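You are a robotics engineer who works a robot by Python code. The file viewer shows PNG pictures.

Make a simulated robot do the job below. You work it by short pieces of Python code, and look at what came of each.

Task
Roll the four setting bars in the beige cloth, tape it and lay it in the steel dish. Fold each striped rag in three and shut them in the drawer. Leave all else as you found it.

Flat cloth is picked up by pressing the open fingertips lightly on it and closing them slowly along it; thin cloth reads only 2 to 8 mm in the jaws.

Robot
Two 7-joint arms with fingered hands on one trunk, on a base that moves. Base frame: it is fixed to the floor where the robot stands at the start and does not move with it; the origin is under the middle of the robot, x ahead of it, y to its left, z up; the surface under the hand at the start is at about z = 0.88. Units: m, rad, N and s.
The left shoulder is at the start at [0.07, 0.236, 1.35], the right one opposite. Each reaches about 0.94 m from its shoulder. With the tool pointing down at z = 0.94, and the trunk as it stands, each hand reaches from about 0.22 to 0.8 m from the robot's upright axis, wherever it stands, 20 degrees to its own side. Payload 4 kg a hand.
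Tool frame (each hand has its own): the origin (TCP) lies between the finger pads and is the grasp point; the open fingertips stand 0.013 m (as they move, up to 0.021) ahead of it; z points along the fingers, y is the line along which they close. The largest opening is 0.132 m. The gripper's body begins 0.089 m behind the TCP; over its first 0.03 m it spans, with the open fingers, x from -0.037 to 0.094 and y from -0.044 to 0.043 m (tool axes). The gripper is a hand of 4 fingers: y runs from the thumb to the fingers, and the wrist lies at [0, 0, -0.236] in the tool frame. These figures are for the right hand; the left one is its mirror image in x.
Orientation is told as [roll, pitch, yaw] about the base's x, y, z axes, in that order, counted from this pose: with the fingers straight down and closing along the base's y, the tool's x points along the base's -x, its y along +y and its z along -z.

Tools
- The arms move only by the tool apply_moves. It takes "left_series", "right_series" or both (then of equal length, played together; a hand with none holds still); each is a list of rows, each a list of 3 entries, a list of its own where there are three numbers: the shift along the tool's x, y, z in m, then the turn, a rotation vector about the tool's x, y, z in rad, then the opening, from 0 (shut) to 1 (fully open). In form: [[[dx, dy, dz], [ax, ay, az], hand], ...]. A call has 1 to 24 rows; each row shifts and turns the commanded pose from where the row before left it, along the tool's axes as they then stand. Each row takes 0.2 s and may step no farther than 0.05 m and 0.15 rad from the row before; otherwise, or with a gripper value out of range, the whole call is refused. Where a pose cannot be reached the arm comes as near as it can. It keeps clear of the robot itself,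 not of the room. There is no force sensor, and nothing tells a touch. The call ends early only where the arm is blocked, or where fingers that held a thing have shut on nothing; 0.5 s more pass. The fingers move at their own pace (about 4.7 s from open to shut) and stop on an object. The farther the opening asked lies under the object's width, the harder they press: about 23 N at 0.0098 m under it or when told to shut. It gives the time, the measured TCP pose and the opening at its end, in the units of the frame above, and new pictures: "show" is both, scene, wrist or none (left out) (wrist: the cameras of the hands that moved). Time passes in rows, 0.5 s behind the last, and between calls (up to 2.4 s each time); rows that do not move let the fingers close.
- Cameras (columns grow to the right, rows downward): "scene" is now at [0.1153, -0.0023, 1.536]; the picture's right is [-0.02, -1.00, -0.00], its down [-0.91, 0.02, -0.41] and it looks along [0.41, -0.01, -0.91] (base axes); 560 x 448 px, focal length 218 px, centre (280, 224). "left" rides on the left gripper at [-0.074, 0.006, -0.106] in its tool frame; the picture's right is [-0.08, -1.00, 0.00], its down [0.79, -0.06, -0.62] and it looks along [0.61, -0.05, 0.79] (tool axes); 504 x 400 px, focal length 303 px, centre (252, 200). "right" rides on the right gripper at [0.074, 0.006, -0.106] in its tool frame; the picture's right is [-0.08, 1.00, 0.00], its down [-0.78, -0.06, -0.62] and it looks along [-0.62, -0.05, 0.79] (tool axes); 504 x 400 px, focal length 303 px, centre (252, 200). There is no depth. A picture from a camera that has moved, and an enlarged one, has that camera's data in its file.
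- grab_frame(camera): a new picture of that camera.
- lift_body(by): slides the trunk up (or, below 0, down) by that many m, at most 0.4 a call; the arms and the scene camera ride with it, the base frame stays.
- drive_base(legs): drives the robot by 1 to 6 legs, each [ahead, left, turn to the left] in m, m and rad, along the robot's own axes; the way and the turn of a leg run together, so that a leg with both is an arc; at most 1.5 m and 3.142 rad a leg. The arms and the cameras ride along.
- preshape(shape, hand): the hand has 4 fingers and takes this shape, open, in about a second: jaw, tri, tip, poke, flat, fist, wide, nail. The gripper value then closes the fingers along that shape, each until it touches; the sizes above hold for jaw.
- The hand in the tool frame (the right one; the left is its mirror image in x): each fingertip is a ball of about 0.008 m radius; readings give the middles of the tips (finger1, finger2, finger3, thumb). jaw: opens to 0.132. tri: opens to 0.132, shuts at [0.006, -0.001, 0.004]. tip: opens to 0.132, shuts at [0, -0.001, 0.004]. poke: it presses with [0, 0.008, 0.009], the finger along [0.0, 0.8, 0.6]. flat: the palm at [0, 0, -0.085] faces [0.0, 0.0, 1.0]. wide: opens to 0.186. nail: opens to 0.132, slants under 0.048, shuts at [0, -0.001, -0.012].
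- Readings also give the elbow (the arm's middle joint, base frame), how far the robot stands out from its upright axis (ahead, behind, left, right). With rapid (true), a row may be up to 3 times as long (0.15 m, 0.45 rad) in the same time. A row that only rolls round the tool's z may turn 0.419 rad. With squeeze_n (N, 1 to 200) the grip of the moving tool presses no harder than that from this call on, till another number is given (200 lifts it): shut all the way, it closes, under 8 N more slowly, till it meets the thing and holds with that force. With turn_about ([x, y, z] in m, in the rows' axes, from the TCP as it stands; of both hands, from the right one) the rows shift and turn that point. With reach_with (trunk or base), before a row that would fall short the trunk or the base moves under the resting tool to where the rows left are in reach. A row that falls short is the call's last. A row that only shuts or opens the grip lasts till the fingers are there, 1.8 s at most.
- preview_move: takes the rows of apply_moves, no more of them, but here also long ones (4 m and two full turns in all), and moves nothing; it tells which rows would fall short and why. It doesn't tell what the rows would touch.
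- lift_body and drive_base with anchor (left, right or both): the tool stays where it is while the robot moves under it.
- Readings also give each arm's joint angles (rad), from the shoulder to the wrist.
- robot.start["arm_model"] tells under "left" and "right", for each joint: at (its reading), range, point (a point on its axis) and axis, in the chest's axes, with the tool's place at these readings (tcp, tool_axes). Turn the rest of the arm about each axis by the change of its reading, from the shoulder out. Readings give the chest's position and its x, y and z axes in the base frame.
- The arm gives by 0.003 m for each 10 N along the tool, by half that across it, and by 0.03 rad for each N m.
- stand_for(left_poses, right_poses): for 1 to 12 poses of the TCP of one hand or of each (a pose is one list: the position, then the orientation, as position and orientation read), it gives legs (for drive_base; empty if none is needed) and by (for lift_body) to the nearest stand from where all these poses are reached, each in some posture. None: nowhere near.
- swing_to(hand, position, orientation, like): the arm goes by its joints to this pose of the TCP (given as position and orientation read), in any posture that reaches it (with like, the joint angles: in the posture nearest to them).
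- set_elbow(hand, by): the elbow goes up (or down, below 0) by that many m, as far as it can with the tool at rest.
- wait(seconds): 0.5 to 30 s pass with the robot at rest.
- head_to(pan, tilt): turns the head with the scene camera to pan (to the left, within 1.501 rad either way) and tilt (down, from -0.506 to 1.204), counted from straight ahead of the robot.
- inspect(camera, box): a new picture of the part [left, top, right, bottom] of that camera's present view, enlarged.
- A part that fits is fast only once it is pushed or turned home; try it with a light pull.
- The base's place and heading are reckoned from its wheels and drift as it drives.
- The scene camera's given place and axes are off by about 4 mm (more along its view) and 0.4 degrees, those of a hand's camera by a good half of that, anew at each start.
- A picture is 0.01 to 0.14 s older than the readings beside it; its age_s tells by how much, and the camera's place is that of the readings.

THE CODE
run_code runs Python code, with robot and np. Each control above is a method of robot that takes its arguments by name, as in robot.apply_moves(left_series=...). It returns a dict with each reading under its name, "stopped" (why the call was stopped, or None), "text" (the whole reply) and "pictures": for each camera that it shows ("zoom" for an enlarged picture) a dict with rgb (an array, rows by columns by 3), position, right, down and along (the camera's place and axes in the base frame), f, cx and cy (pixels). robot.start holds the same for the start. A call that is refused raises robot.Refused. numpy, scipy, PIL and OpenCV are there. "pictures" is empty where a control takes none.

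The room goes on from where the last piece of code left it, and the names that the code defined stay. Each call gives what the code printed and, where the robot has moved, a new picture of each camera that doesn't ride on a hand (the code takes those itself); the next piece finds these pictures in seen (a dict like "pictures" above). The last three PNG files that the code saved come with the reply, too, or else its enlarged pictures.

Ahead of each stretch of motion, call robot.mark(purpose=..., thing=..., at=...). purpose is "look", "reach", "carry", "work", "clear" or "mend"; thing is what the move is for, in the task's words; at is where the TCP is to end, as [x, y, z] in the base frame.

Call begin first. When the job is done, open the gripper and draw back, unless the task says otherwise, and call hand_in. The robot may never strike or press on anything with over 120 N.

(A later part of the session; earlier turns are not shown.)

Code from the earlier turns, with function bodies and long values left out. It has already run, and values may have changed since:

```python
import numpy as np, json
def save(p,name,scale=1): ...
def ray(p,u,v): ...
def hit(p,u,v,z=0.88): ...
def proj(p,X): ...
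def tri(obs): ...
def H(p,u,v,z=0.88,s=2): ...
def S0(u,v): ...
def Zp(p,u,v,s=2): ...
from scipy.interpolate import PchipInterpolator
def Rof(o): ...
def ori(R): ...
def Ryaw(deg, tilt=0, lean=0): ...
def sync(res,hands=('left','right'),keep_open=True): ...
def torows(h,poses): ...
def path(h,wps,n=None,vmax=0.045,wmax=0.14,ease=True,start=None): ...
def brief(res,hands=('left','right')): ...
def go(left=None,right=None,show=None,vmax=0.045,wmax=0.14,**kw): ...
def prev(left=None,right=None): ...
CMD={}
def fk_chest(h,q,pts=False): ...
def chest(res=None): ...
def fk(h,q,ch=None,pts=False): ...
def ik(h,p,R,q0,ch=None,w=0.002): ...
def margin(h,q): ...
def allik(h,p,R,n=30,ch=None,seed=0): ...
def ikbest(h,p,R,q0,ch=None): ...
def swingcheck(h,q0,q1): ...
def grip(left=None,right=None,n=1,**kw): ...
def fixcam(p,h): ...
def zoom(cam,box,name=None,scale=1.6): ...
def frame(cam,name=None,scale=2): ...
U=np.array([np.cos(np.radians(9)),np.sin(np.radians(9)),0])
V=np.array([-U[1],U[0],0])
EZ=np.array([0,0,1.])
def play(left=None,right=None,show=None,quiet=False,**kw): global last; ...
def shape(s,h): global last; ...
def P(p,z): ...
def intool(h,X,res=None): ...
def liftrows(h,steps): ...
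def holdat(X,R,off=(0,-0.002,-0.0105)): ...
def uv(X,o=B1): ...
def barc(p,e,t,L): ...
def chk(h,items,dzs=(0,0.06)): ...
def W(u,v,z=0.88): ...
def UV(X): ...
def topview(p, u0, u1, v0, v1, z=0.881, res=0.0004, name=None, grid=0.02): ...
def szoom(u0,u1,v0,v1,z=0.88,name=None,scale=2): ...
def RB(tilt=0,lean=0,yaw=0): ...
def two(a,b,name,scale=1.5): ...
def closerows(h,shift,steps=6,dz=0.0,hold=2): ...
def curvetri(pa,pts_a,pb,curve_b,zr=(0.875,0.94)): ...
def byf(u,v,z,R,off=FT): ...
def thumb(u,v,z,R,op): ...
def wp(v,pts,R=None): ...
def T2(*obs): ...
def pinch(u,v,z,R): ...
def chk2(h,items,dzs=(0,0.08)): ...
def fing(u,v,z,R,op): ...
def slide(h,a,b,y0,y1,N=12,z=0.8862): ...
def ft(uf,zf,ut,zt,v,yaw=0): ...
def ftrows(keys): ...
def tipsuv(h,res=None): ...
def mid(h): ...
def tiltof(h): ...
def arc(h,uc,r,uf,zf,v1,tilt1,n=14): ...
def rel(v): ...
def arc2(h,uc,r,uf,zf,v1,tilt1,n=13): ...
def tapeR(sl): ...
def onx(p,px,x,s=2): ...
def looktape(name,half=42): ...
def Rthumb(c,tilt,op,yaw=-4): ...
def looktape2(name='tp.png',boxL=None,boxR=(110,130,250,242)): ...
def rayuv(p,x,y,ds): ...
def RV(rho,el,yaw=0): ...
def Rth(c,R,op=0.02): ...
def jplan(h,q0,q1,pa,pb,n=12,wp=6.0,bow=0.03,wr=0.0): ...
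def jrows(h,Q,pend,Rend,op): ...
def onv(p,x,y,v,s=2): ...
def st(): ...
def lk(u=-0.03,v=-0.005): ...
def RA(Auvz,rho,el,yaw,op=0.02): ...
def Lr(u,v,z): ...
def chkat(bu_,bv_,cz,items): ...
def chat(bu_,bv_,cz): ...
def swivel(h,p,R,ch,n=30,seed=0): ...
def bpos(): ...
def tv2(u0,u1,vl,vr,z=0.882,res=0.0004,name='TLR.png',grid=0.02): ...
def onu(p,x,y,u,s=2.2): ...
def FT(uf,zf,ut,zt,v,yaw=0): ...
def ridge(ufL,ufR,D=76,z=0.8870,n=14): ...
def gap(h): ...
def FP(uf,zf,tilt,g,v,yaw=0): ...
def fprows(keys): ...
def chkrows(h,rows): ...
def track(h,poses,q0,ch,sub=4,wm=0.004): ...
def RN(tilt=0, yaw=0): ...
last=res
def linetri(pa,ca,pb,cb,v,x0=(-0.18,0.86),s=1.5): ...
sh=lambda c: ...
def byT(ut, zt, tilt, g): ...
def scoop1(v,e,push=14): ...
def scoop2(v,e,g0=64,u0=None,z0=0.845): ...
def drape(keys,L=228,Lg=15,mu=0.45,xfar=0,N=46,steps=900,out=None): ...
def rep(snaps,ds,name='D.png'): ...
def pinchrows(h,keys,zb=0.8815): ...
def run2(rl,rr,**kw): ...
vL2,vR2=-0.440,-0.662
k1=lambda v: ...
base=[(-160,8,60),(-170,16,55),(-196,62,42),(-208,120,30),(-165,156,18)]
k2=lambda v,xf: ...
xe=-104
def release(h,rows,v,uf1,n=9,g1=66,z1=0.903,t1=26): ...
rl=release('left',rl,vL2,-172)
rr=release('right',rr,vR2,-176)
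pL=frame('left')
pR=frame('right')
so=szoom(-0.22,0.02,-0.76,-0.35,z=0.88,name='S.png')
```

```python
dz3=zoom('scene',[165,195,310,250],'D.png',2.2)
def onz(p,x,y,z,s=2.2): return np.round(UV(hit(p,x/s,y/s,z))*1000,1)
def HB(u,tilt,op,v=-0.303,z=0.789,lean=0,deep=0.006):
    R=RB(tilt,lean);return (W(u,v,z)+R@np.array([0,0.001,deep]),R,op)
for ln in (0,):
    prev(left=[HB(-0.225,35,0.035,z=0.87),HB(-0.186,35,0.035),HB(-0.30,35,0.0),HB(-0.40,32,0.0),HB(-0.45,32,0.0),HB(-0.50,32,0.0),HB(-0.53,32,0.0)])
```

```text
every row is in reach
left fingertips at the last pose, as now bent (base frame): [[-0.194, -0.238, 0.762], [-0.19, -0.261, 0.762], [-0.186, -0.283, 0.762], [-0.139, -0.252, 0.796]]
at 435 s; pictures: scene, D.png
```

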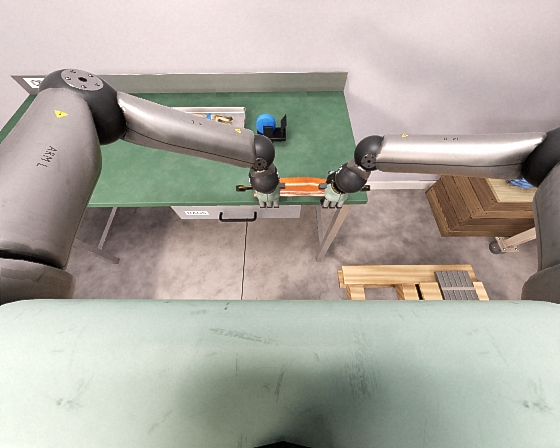

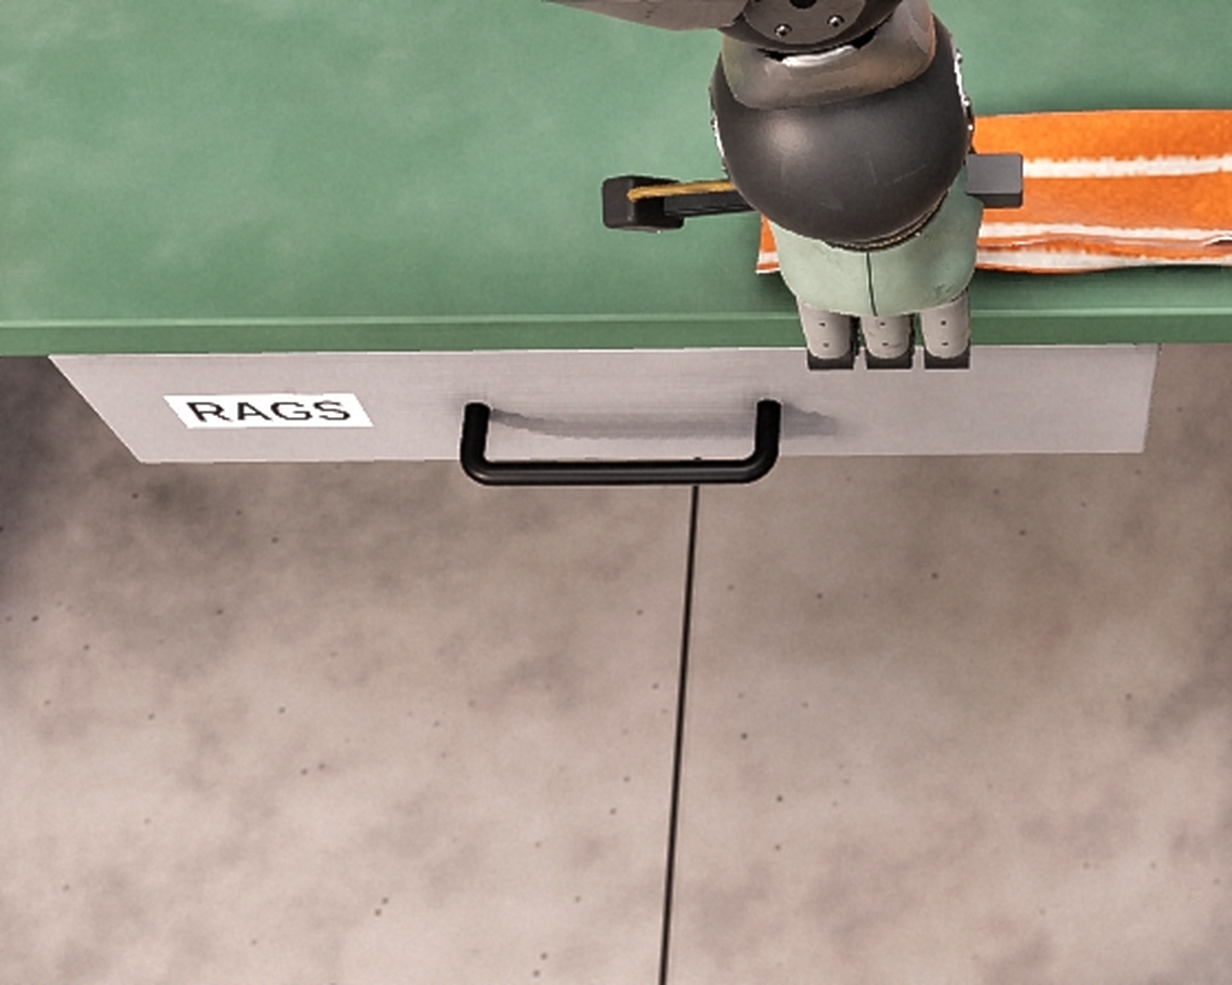

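```python
print('roots',onu(dz3,478,410,-0.153),onu(dz3,770,406,-0.153),'corners',onu(dz3,140,463,-0.153),onu(dz3,1143,452,-0.153))
print('bar',onz(dz3,490,474,0.79),onz(dz3,750,471,0.79))
w=[(CMD['left'][0]-U*0.035+V*0.05+EZ*0.004,RB(31),0.04,2),HB(-0.215,38,0.036,z=0.845)+(4,)]
robot.mark(purpose='reach',thing='drawer',at=[float(x) for x in HB(-0.186,38,0.0)[0]])
r=go(left=w,quiet=True);st()
pL=frame('left','L.png');dz4=zoom('scene',[165,195,310,250])
```

```text
roots [-153.  -243.3  784.9] [-153.  -386.   787.7] corners [-153.   -57.   731.7] [-153.  -571.4  739.1]
bar [-191.  -254.7  790. ] [-190.  -378.4  790. ]
L [[-230.3, -280.4, 817.4], [-229.6, -303.2, 818.9], [-230.3, -326.8, 817.7], [-189.1, -303.8, 852.3]] 
R [[-174.8, -683.4, 903.4], [-174.9, -660.3, 902.9], [-174.7, -637.4, 903.4], [-116.2, -660.9, 932.9]] t 437.9
at 438 s; pictures: scene, L.png
```

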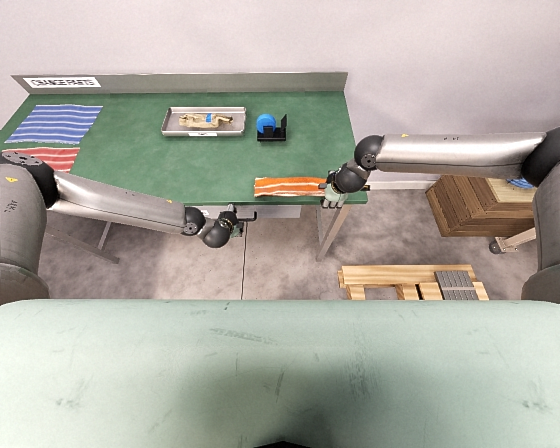

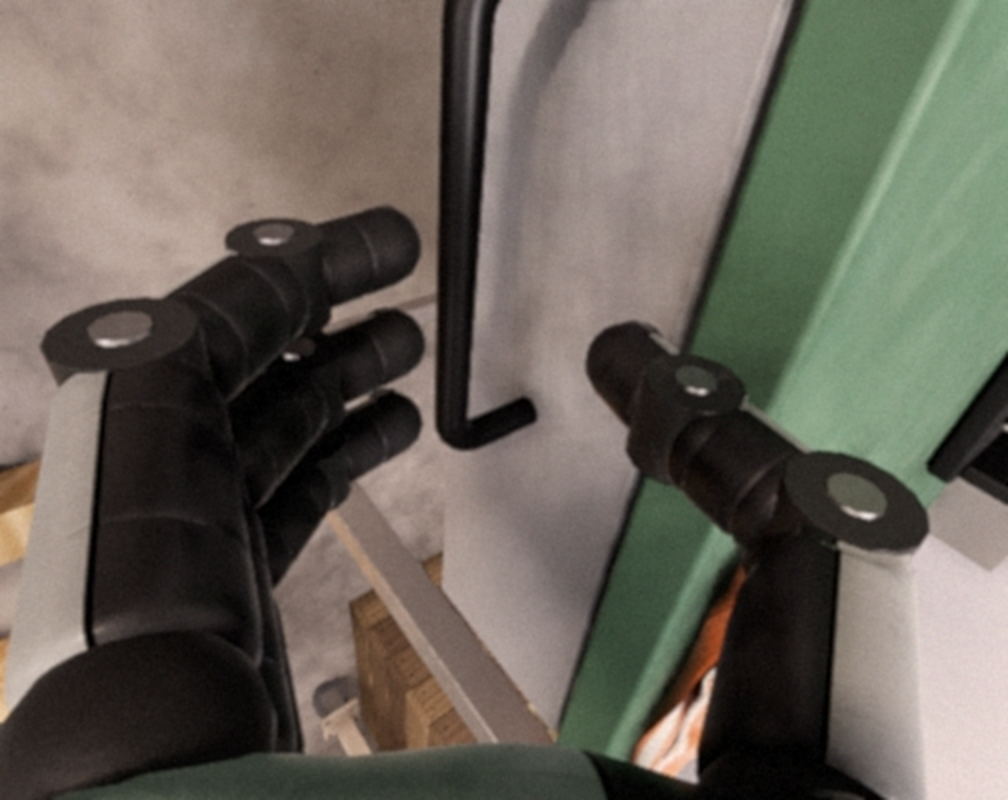

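```python
print('root by u',[onu(pL,530,408,u,2) for u in (-0.147,-0.150,-0.153)])
print('root tri',T2((pL,530/2,408/2),(dz3,770/2.2,404/2.2)))
for z in (0.783,0.787,0.791): print(z,[onz(pL,x,y,z,2) for x,y in ((465,60),(459,200),(453,400))])
print('slab top',[onz(pL,x,y,0.878,2) for x,y in ((962,10),(790,380),(625,745))],'slab bottom',[onu(pL,x,y,-0.153,2) for x,y in ((800,10),(695,345),(563,720))])
print('width px',proj(pL,W(-0.187,-0.30,0.787))*2,np.linalg.norm(W(-0.187,-0.30,0.787)-pL['position']))
```

```text
root by u [array([-147. , -381.5,  782.1]), array([-150. , -378.2,  785.2]), array([-153. , -374.8,  788.2])]
root tri (array([-0.1457, -0.3844,  0.7792]), array([0.0012, 0.0012]))
0.783 [array([-186.9, -252.7,  783. ]), array([-187.2, -287.7,  783. ]), array([-186.7, -360.1,  783. ])]
0.787 [array([-189.7, -251.9,  787. ]), array([-190. , -285.9,  787. ]), array([-189.5, -356.2,  787. ])]
0.791 [array([-192.6, -251.1,  791. ]), array([-192.8, -284.1,  791. ]), array([-192.3, -352.3,  791. ])]
slab top [array([-161.4, -230.1,  878. ]), array([-161.6, -300.8,  878. ]), array([-157.2, -497.4,  878. ])] slab bottom [array([-153., -234.,  847.]), array([-153. , -311.3,  848. ]), array([-153. , -543.2,  843.2])]
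width px [465.8255 246.1146] 0.18251334756174983
at 438 s; pictures: none, as the robot has not moved
```

```python
hb=lambda u,op,t=34: HB(u,t,op,v=-0.305,z=0.785,deep=0.005)
p,R_,_=hb(-0.1895,0.025)
r=go(left=[(p-R_[:,2]*0.032,R_,0.025,3),(p,R_,0.025,4)],quiet=True);st()
pL=frame('left');
p2,_,_=hb(-0.188,0)
r=play(left=[(p2,R_,o/0.132) for o in (0.02,0.015,0.01,0.005,0,0,0)],quiet=True,squeeze_n=20);st();print(last['left_opening'])
pL2=frame('left');two(pL,pL2,'LR.png')
robot.mark(purpose='work',thing='drawer',at=[float(x) for x in hb(-0.50,0)[0]])
r=go(left=[hb(-0.228,0)+(4,)],quiet=True);st();print('err',UV(np.array(last['left_position']))-UV(CMD['left'][0]),last['left_opening'])
dz4=zoom('scene',[165,195,310,270],'D.png',2.0)
```

```text
L [[-202.6, -282.8, 763.0], [-202.2, -306.0, 761.9], [-202.9, -328.2, 762.9], [-168.6, -305.9, 789.6]] 
R [[-174.8, -683.5, 903.4], [-174.9, -660.4, 902.9], [-174.8, -637.5, 903.4], [-116.2, -661.0, 932.9]] t 440.4
L [[-185.6, -282.3, 774.9], [-188.8, -305.2, 770.7], [-186.0, -328.0, 774.8], [-178.1, -305.1, 781.6]] 
R [[-174.8, -683.5, 903.4], [-174.9, -660.4, 902.9], [-174.8, -637.5, 903.4], [-116.2, -661.0, 932.9]] t 443.6
0.0
L [[-220.4, -282.8, 780.0], [-227.6, -304.9, 769.6], [-221.7, -327.6, 779.5], [-219.7, -305.4, 780.1]] 
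R [[-174.6, -683.6, 903.3], [-174.7, -660.5, 902.8], [-174.6, -637.6, 903.3], [-116.0, -661.0, 932.8]] t 445.1
err [ 0.0023  0.     -0.0001] 0.0
at 445 s; pictures: scene, LR.png, D.png
```

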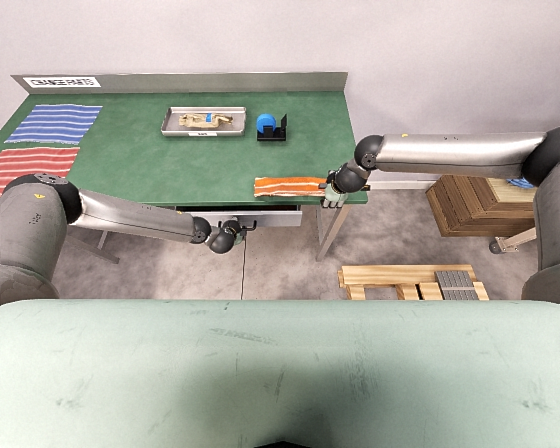

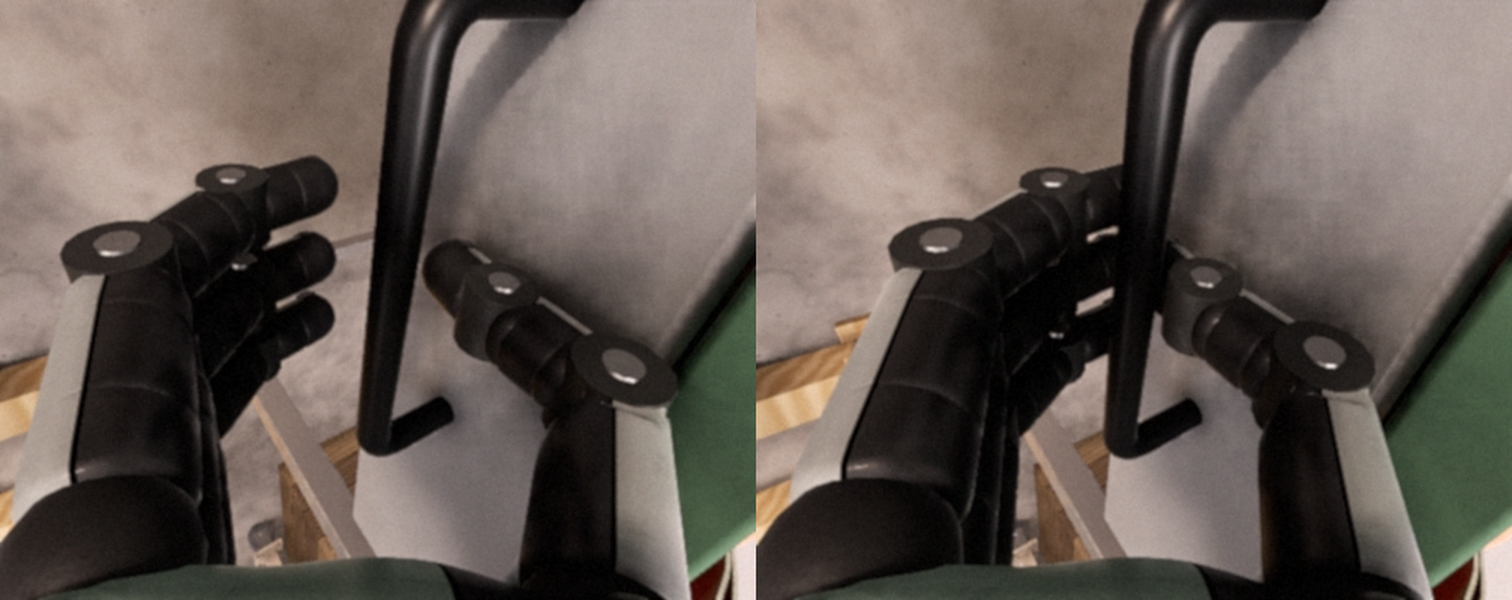

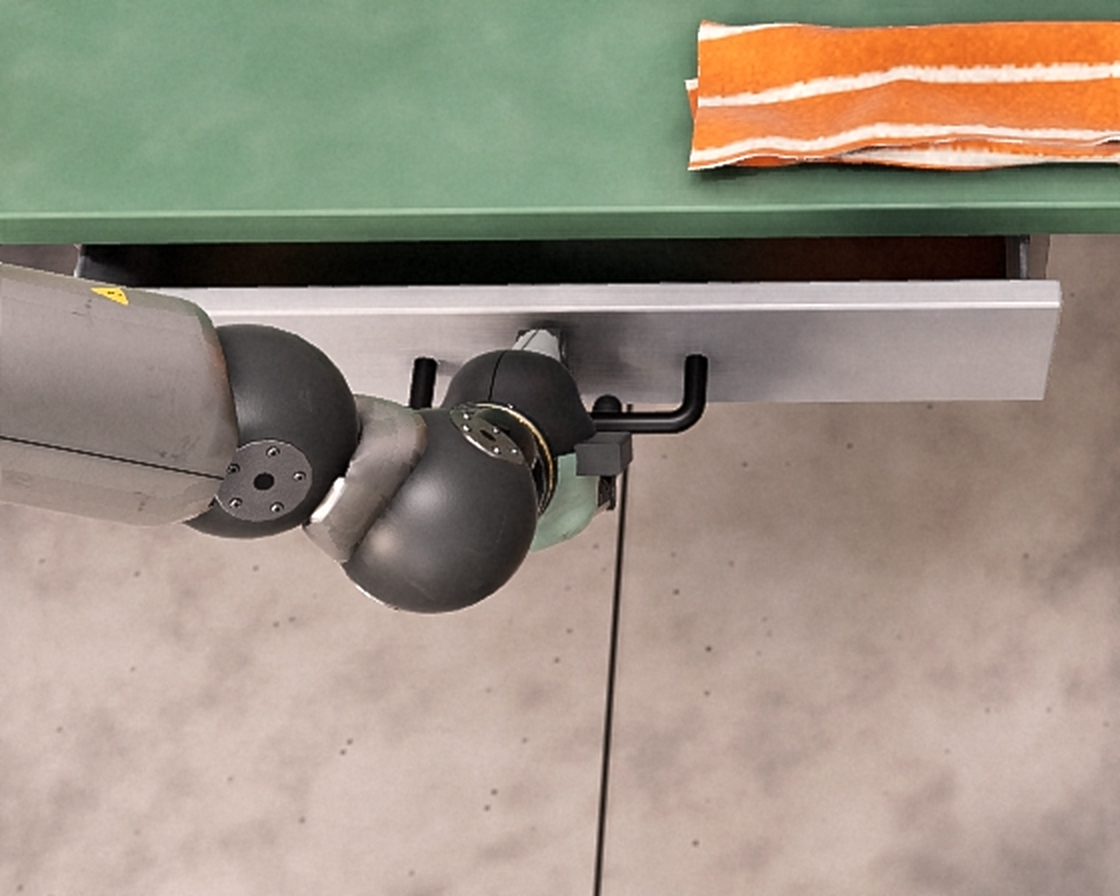

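```python
r=go(left=[hb(-0.385,0)+(7,)],quiet=True);st();print('err',UV(np.array(last['left_position']))-UV(CMD['left'][0]),last['stopped'],last['left_joint angles'])
dz4=zoom('scene',[140,190,320,300],'D.png',2.0);pL=frame('left','L.png',1.6)
```

```text
L [[-377.6, -283.0, 780.6], [-385.0, -305.5, 768.7], [-378.2, -328.7, 778.5], [-379.6, -306.1, 779.3]] 
R [[-174.4, -683.7, 903.2], [-174.6, -660.6, 902.7], [-174.4, -637.7, 903.2], [-115.8, -661.2, 932.7]] t 447.2
err [ 0.0018 -0.0006 -0.0009] None [0.953, 0.648, -2.513, 1.99, 0.785, -1.199, -1.587]
at 447 s; pictures: scene, D.png, L.png
```

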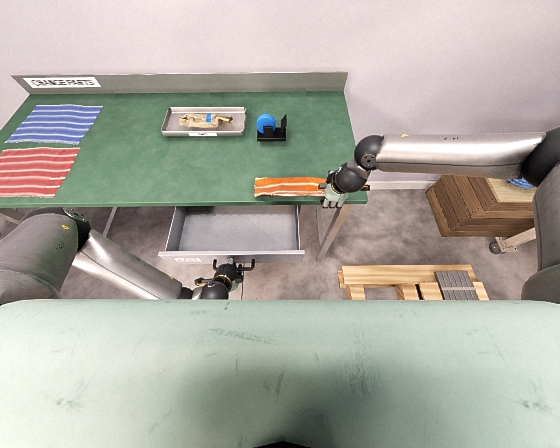

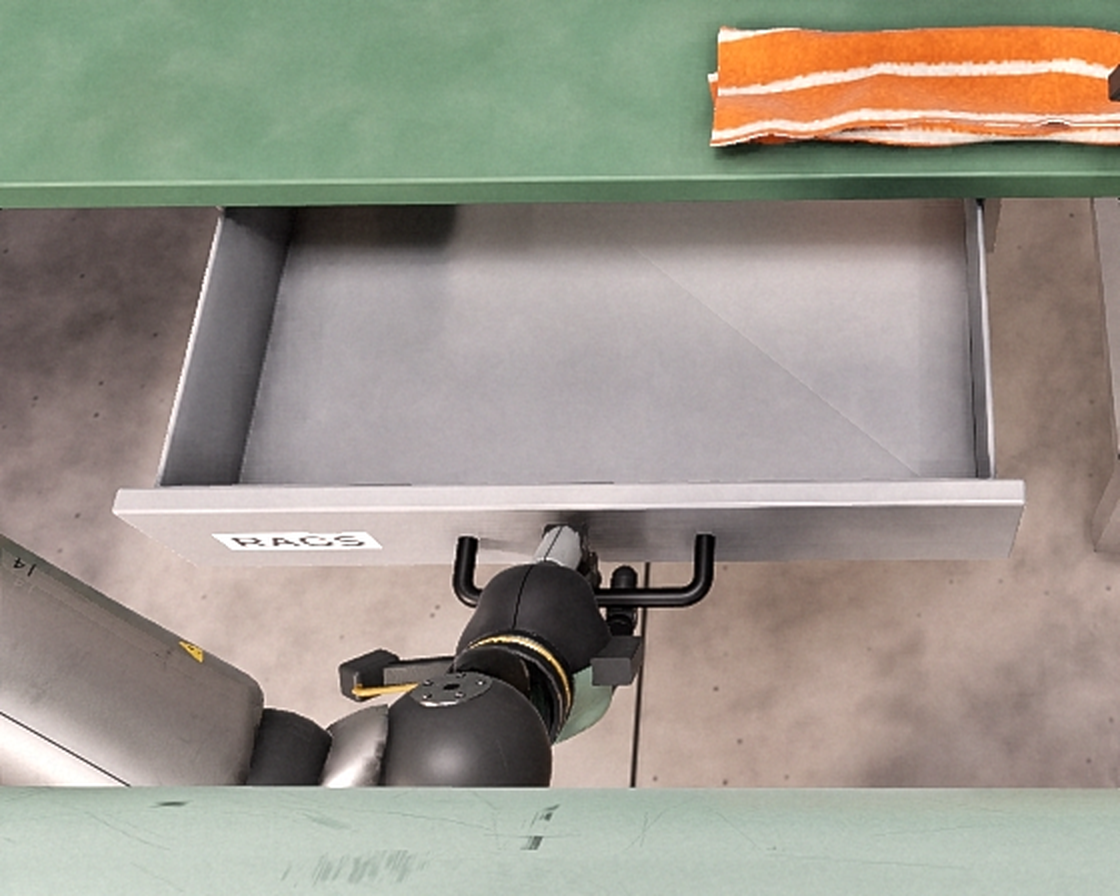

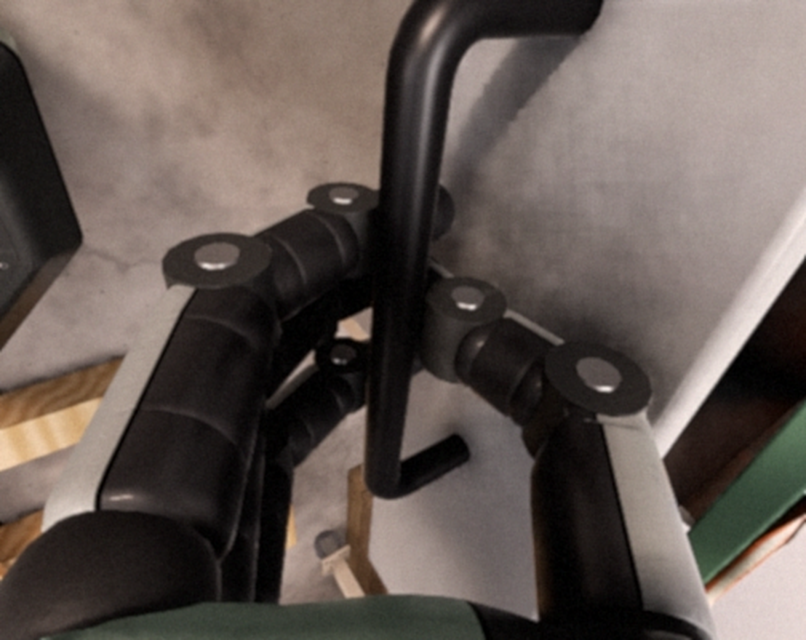

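```python
for z in (0.74,0.75):
    print(z,'diag',onz(dz4,920,476,z,2),onz(dz4,635,248,z,2),'floorL',onz(dz4,240,482,z,2),onz(dz4,293,215,z,2),'floorR',onz(dz4,977,476,z,2),onz(dz4,964,205,z,2))
for z in (0.83,0.84,0.85):
    print(z,'wallL',onz(dz4,160,485,z,2),onz(dz4,223,212,z,2),'wallR',onz(dz4,992,476,z,2),onz(dz4,978,203,z,2),'front',onz(dz4,115,510,z,2),onz(dz4,1024,502,z,2),onz(dz4,120,490,z,2),onz(dz4,1022,481,z,2))
```

```text
0.74 diag [-299.5 -517.2  740. ] [-129.  -320.1  740. ] floorL [-301.8  -77.9  740. ] [-100.9  -74.3  740. ] floorR [-299.7 -554.1  740. ] [ -94.6 -552.9  740. ]
0.75 diag [-303.2 -516.8  750. ] [-134.7 -322.1  750. ] floorL [-305.4  -82.8  750. ] [-106.9  -79.2  750. ] floorR [-303.3 -553.2  750. ] [-100.7 -552.1  750. ]
0.83 wallL [-336.1  -76.4  830. ] [-153.   -73.9  830. ] wallR [-332.6 -555.2  830. ] [-148.3 -554.4  830. ] front [-351.   -54.2  830. ] [-348.4 -572.8  830. ] [-339.   -54.1  830. ] [-335.7 -572.3  830. ]
0.84 wallL [-339.7  -81.9  840. ] [-159.   -79.5  840. ] wallR [-336.3 -554.2  840. ] [-154.5 -553.5  840. ] front [-354.4  -60.1  840. ] [-351.9 -571.6  840. ] [-342.6  -60.   840. ] [-339.4 -571.1  840. ]
0.85 wallL [-343.3  -87.5  850. ] [-165.1  -85.   850. ] wallR [-339.9 -553.3  850. ] [-160.6 -552.5  850. ] front [-357.8  -65.9  850. ] [-355.3 -570.4  850. ] [-346.1  -65.8  850. ] [-343.  -569.9  850. ]
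at 447 s; pictures: none, as the robot has not moved
```

```python
for u_,n_ in ((-0.455,4),(-0.482,2),(-0.505,2)):
    rows=path('left',[hb(u_,0)+(n_,)],ease=False)
    t=robot.preview_move(left_series=torows('left',rows))['text']
    if 'every row is in reach' not in t: print(t);break
    r=play(left=rows,quiet=True);e_=UV(np.array(last['left_position']))-UV(CMD['left'][0]);print(u_,np.round(e_*1000,1),last['stopped'],last['left_joint angles'])
    if e_[0]>0.006 or last['stopped']: break
st();dz4=zoom('scene',[140,190,320,300],'D.png',2.0)
```

```text
-0.455 [ 1.1 -0.2 -1.1] None [0.639, 0.621, -2.454, 1.979, 1.463, -1.134, -2.248]
-0.482 [ 1.3 -0.9 -0.8] None [0.37, 0.714, -2.173, 1.995, 1.461, -0.99, -2.464]
-0.505 [ 0.9 -0.2 -0.7] None [0.201, 0.742, -2.03, 2.002, 1.463, -0.897, -2.564]
L [[-498.4, -282.2, 779.5], [-506.6, -304.8, 767.8], [-498.8, -328.1, 779.9], [-500.0, -305.3, 777.8]] 
R [[-175.3, -683.9, 903.6], [-175.4, -660.8, 903.1], [-175.2, -637.9, 903.6], [-116.6, -661.3, 933.1]] t 450.2
at 450 s; pictures: scene, D.png
```

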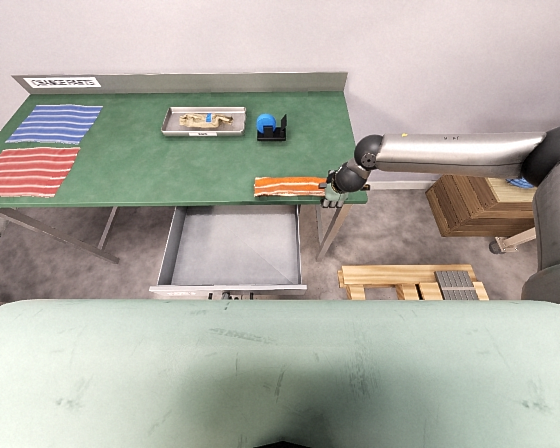

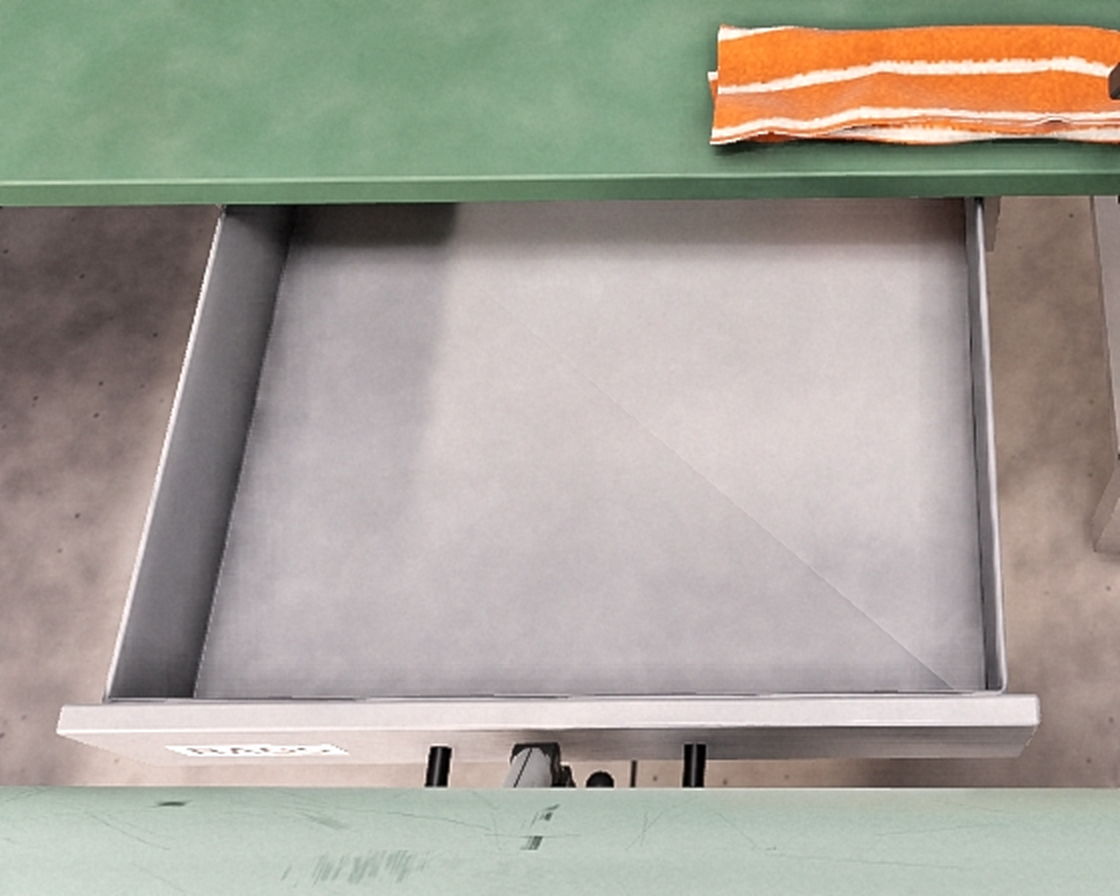

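```python
p,R_,_=hb(-0.505,0.0);p=p-U*0.002
def TP(ut,zt,tilt,g,v):
    uf,zf=byT(ut,zt,tilt,g);return FP(uf,zf,tilt,g,v)
w=[(p,R_,0.026,5),(p-R_[:,2]*0.035,R_,0.026,3),(W(-0.515,-0.305,0.89),RB(30),0.03,3),(W(-0.40,-0.34,0.93),RB(28),0.05,3),TP(-135,0.925,30,85,-0.43)+(5,),TP(-97,0.910,30,85,vL2)+(3,)]
rl=path('left',w);rr=path('right',[(CMD['right'][0],CMD['right'][1],0.048,14),TP(-97,0.910,30,85,vR2)+(5,)],n=len(rl))
print(len(rl))
robot.mark(purpose='clear',thing='drawer',at=[float(x) for x in rl[-1][0]])
t=robot.preview_move(left_series=torows('left',rl[:24]),right_series=torows('right',rr[:24]))['text'];print(t)
```

```text
26
left hand would fall short: row 12, 13, 14, 15 (row 12: joint 5, 7 at its end (1 is at the shoulder); short by 0.024 m and 0.017 rad; another posture of the arm reaches the last pose; with reach_with the robot looks for a place from which the rows are in reach)
left fingertips at the last pose, as now bent (base frame): [[0.23, -0.306, 0.898], [0.225, -0.33, 0.887], [0.237, -0.352, 0.898], [0.231, -0.329, 0.897]]
right fingertips at the last pose, as now bent (base frame): [[0.251, -0.576, 0.881], [0.248, -0.554, 0.881], [0.244, -0.531, 0.881], [0.303, -0.545, 0.913]]
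at 450 s; pictures: scene
```

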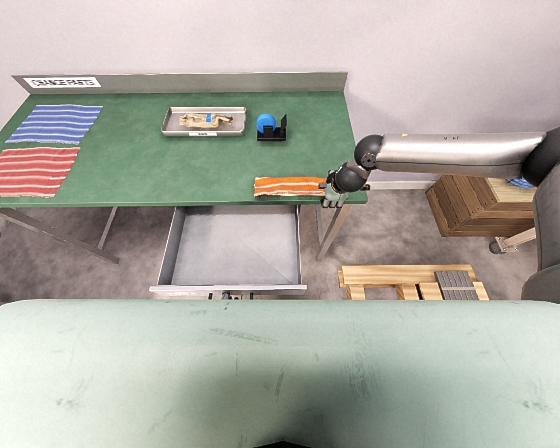

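```python
def tryp(h,w,verbose=True):
    rows=path(h,w);idx=list(range(len(rows))) if len(rows)<=24 else [int(round(x)) for x in np.linspace(0,len(rows)-1,24)]
    t=robot.preview_move(**{h+'_series':torows(h,[rows[i] for i in idx])})['text'];print(len(rows),t.split('\n')[0][:170]);return 'every row is in reach' in t
first=[(p,R_,0.026,4),(p-R_[:,2]*0.03,R_,0.026,2)]
endw=[TP(-135,0.925,30,85,-0.43),TP(-97,0.910,30,85,vL2)+(3,)]
for nm,mid_ in dict(
  a=[(W(-0.512,-0.305,0.865),RB(20),0.03),(W(-0.47,-0.305,0.885),RB(8),0.03),(W(-0.33,-0.34,0.91),RB(10),0.05)],
  b=[(W(-0.515,-0.29,0.865),RB(28,12),0.03),(W(-0.47,-0.29,0.89),RB(22,15),0.03),(W(-0.33,-0.33,0.91),RB(20,10),0.05)],
  c=[(W(-0.515,-0.305,0.865),RB(32,0,-12),0.03),(W(-0.47,-0.305,0.895),RB(30,0,-20),0.03),(W(-0.33,-0.33,0.915),RB(28,0,-15),0.05)],
  d=[(W(-0.515,-0.305,0.865),RB(32,0,12),0.03),(W(-0.47,-0.305,0.895),RB(30,0,20),0.03),(W(-0.33,-0.33,0.915),RB(28,0,15),0.05)],
  e=[(W(-0.515,-0.315,0.87),RB(26),0.03),(W(-0.47,-0.35,0.892),RB(20),0.03),(W(-0.33,-0.41,0.915),RB(18),0.05)],
  f=[(W(-0.515,-0.305,0.875),RB(28),0.03),(W(-0.47,-0.305,0.89),RB(26),0.03),(W(-0.33,-0.31,0.89),RB(24),0.05)]).items():
    print(nm,end=' ');tryp('left',first+mid_+endw)
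```

```text
a 23 left hand would fall short: row 9 (row 9: joint 5, 7 at its end (1 is at the shoulder); short by 0.013 m and 0.035 rad; another posture of the arm reaches the last pose; 
b 22 every row is in reach
c 22 every row is in reach
d 22 left hand would fall short: row 9, 10, 11, 12 (row 9: joint 5, 7 at its end (1 is at the shoulder); short by 0.034 m and 0.105 rad; another posture of the arm reaches the
e 21 left hand would fall short: row 8, 9, 10, 11, 12 (row 8: joint 5, 7 at its end (1 is at the shoulder); short by 0.011 m and 0.017 rad; another posture of the arm reaches 
f 23 left hand would fall short: row 9, 10 (row 9: joint 5, 7 at its end (1 is at the shoulder); short by 0.022 m and 0.035 rad; another posture of the arm reaches the last po
at 450 s; pictures: scene
```

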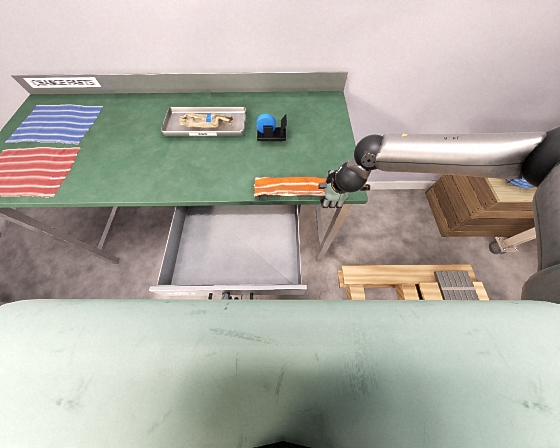

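```python
mid_=[(W(-0.518,-0.288,0.875),RB(28,14),0.03),(W(-0.47,-0.288,0.902),RB(22,17),0.03),(W(-0.33,-0.33,0.918),RB(20,10),0.05)]
rl=path('left',first+mid_+endw);rr=path('right',[(CMD['right'][0],CMD['right'][1],0.048,12),TP(-97,0.910,30,85,vR2)+(6,)],n=len(rl))
r=run2(rl,rr)
if r: 
    st();print(last['left_joint angles'],last['right_joint angles'],UV(np.array(last['left_elbow'])))
    pL,pR=tv2(-0.20,-0.02,(-0.56,-0.36),(-0.74,-0.54),z=0.886,res=0.00035)
```

```text
L [[-168.4, -417.2, 866.8], [-168.9, -440.3, 867.3], [-168.2, -462.6, 866.1], [-96.8, -440.3, 909.4]] 
R [[-167.7, -683.9, 866.9], [-167.1, -661.6, 866.8], [-168.4, -637.6, 866.8], [-95.8, -660.9, 910.2]] t 456.6
[1.044, 0.374, -1.499, 1.569, -1.077, -0.942, -0.661] [1.33, 0.667, -1.923, 1.756, -0.771, -0.717, -0.679] [-0.3601 -0.1513  1.2131]
at 457 s; pictures: scene, TLR.png
```

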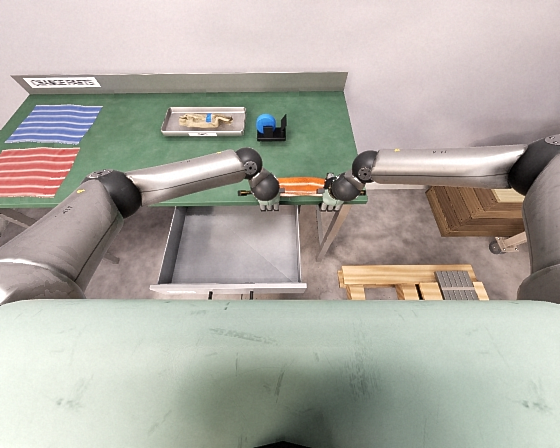

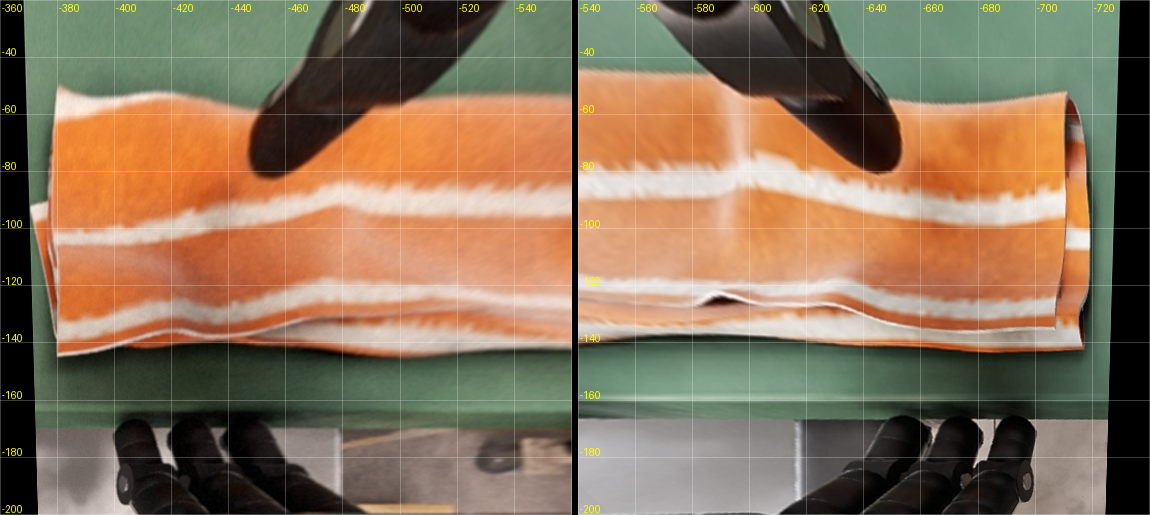

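```python
def tprows(keys):
    K=np.array(keys,float);f=PchipInterpolator(K[:,0],K[:,1:]);out=[]
    for i in range(int(K[0,0])+1,int(K[-1,0])+1):
        p,R_,op=TP(*f(i));out.append((p,R_,op/0.132))
    return out
def slide_in(v,e,d,u0=-100,zp=0.8895):
    uf,zf=e-13,0.843;a_=np.radians(52)+0.001/0.068;ut,zt=uf+68*np.cos(a_),zf+0.068*np.sin(a_)
    return tprows([(0,u0+3,0.910,30,85,v),(3,u0,zp,30,85,v),(4,u0-1,zp,30,85,v),(10,u0-d,zp,32,85,v),(12,u0-d+1,0.903,38,80,v),(16,ut,zt+0.005,52,68,v)])
eL,eR=-157,-154
rl=slide_in(vL2,eL,44);rr=slide_in(vR2,eR,41)
robot.mark(purpose='reach',thing='folded orange rag',at=[float(x) for x in FP(eL-15,0.88,52,18,vL2)[0]])
r=run2(rl,rr)
if r:
    st();print(last['left_joint angles'],last['right_joint angles'])
    pL=frame('left');pR=frame('right');two(pL,pR,'LR.png')
    so=szoom(-0.24,0.0,-0.76,-0.35,z=0.88,name='S.png')
```

```text
L [[-169.6, -417.1, 846.9], [-170.7, -440.0, 847.8], [-169.7, -463.3, 848.7], [-129.4, -440.3, 902.6]] 
R [[-166.8, -682.9, 847.2], [-165.7, -660.3, 846.9], [-165.9, -638.1, 847.6], [-125.8, -661.2, 903.1]] t 460.2
[1.227, 0.33, -2.142, 1.719, -0.319, -1.262, -0.721] [1.323, 0.614, -2.4, 1.838, 0.279, -1.108, -1.173]
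at 460 s; pictures: scene, LR.png, S.png
```

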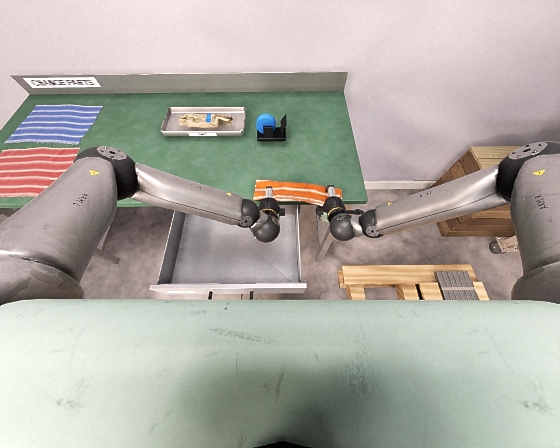

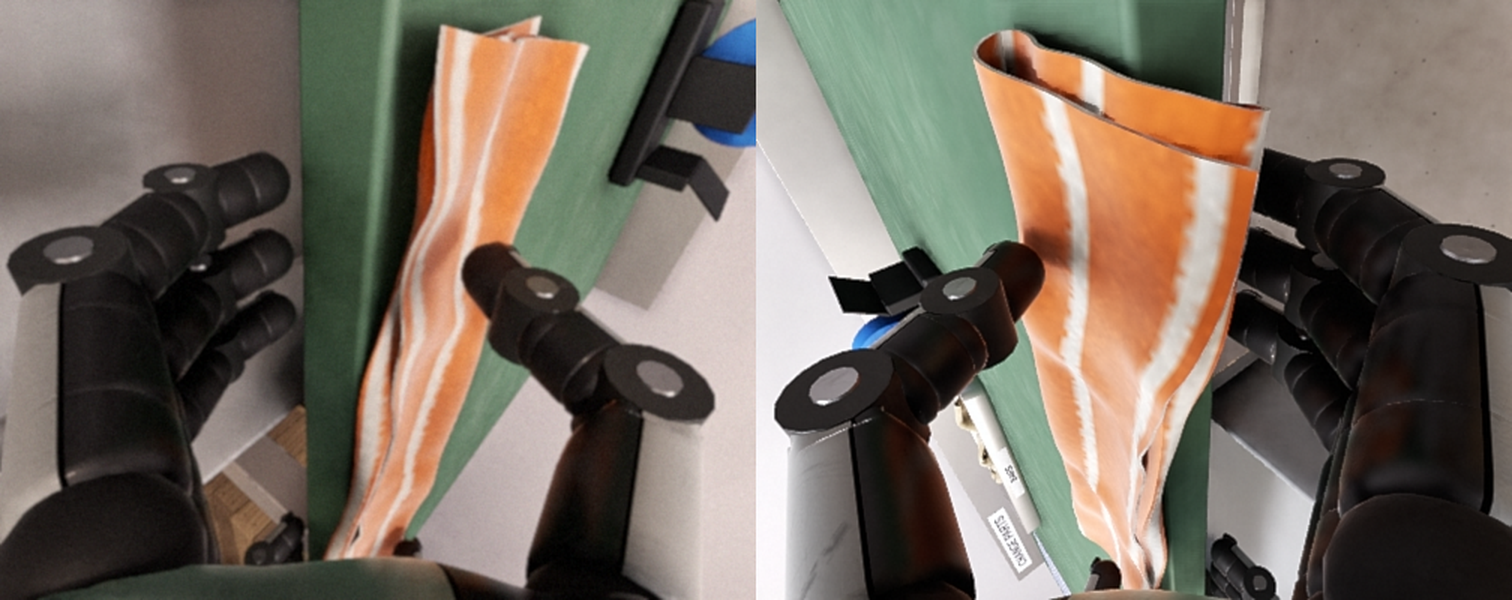

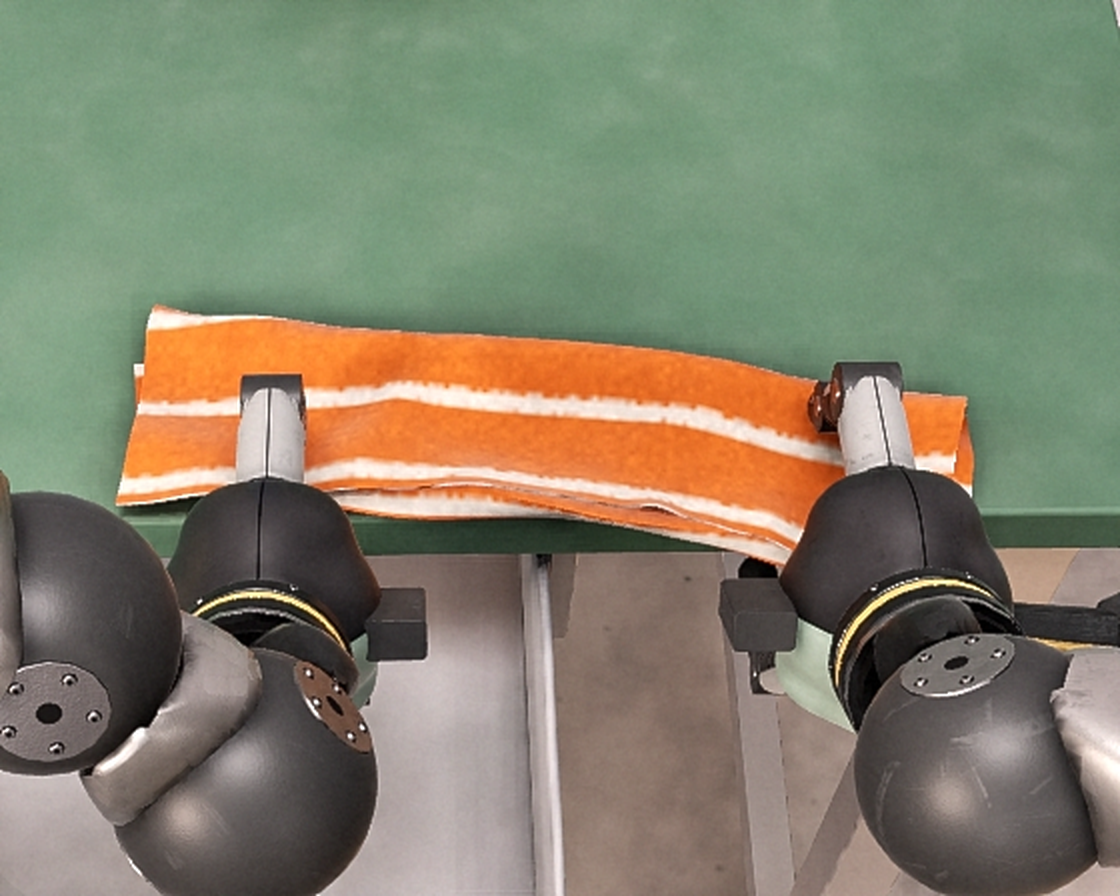

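```python
robot.mark(purpose='mend',thing='folded orange rag',at=[float(x) for x in TP(-144,0.886,36,85,vL2)[0]])
rl=tprows([(0,-129,0.903,52,68,vL2),(2,-120,0.903,46,78,vL2),(4,-110,0.897,38,85,vL2),(6,-109,0.8865,36,85,vL2)])
r=play(left=rl,quiet=True);st()
zc=tipsuv('left')[3][2];print(zc)
pL=frame('left','L.png',1.6)
```

```text
L [[-176.4, -417.1, 835.5], [-176.5, -439.7, 835.4], [-177.0, -462.5, 836.0], [-109.5, -439.2, 887.8]] 
R [[-166.9, -683.3, 847.0], [-165.1, -661.2, 848.0], [-165.9, -638.5, 847.4], [-126.0, -660.9, 902.3]] t 462.5
0.8878
at 462 s; pictures: scene, L.png
```

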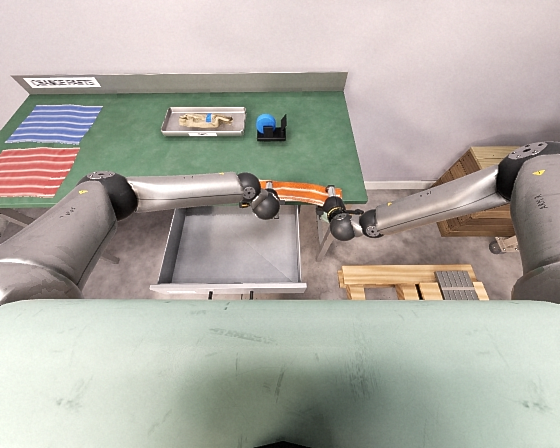

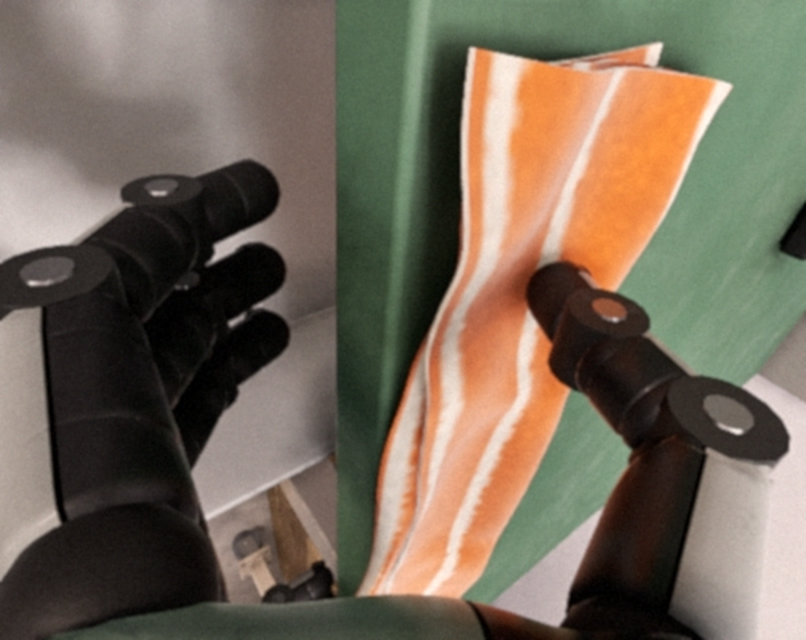

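```python
eL=-154;dzL=-0.004
uf,zf=eL-13,0.843+dzL;a_=np.radians(52)+0.001/0.068;ut,zt=uf+68*np.cos(a_),zf+0.068*np.sin(a_)
rl=tprows([(0,-109,0.8865,36,85,vL2),(1,-110,0.8855,36,85,vL2),(7,-144,0.8855,36,85,vL2),(9,-143,0.899,41,80,vL2),(13,ut,zt+0.005,52,68,vL2)])
r=play(left=rl,quiet=True);st()
pL=frame('left');pR=frame('right');two(pL,pR,'LR.png')
so=szoom(-0.24,0.0,-0.76,-0.35,z=0.88,name='S.png')
```

```text
L [[-166.6, -417.1, 843.0], [-166.8, -438.9, 843.3], [-166.8, -462.8, 842.3], [-126.8, -439.9, 895.1]] 
R [[-166.8, -683.3, 846.8], [-164.9, -661.2, 847.8], [-165.7, -638.5, 847.2], [-125.7, -661.0, 902.1]] t 465.5
at 465 s; pictures: scene, LR.png, S.png
```

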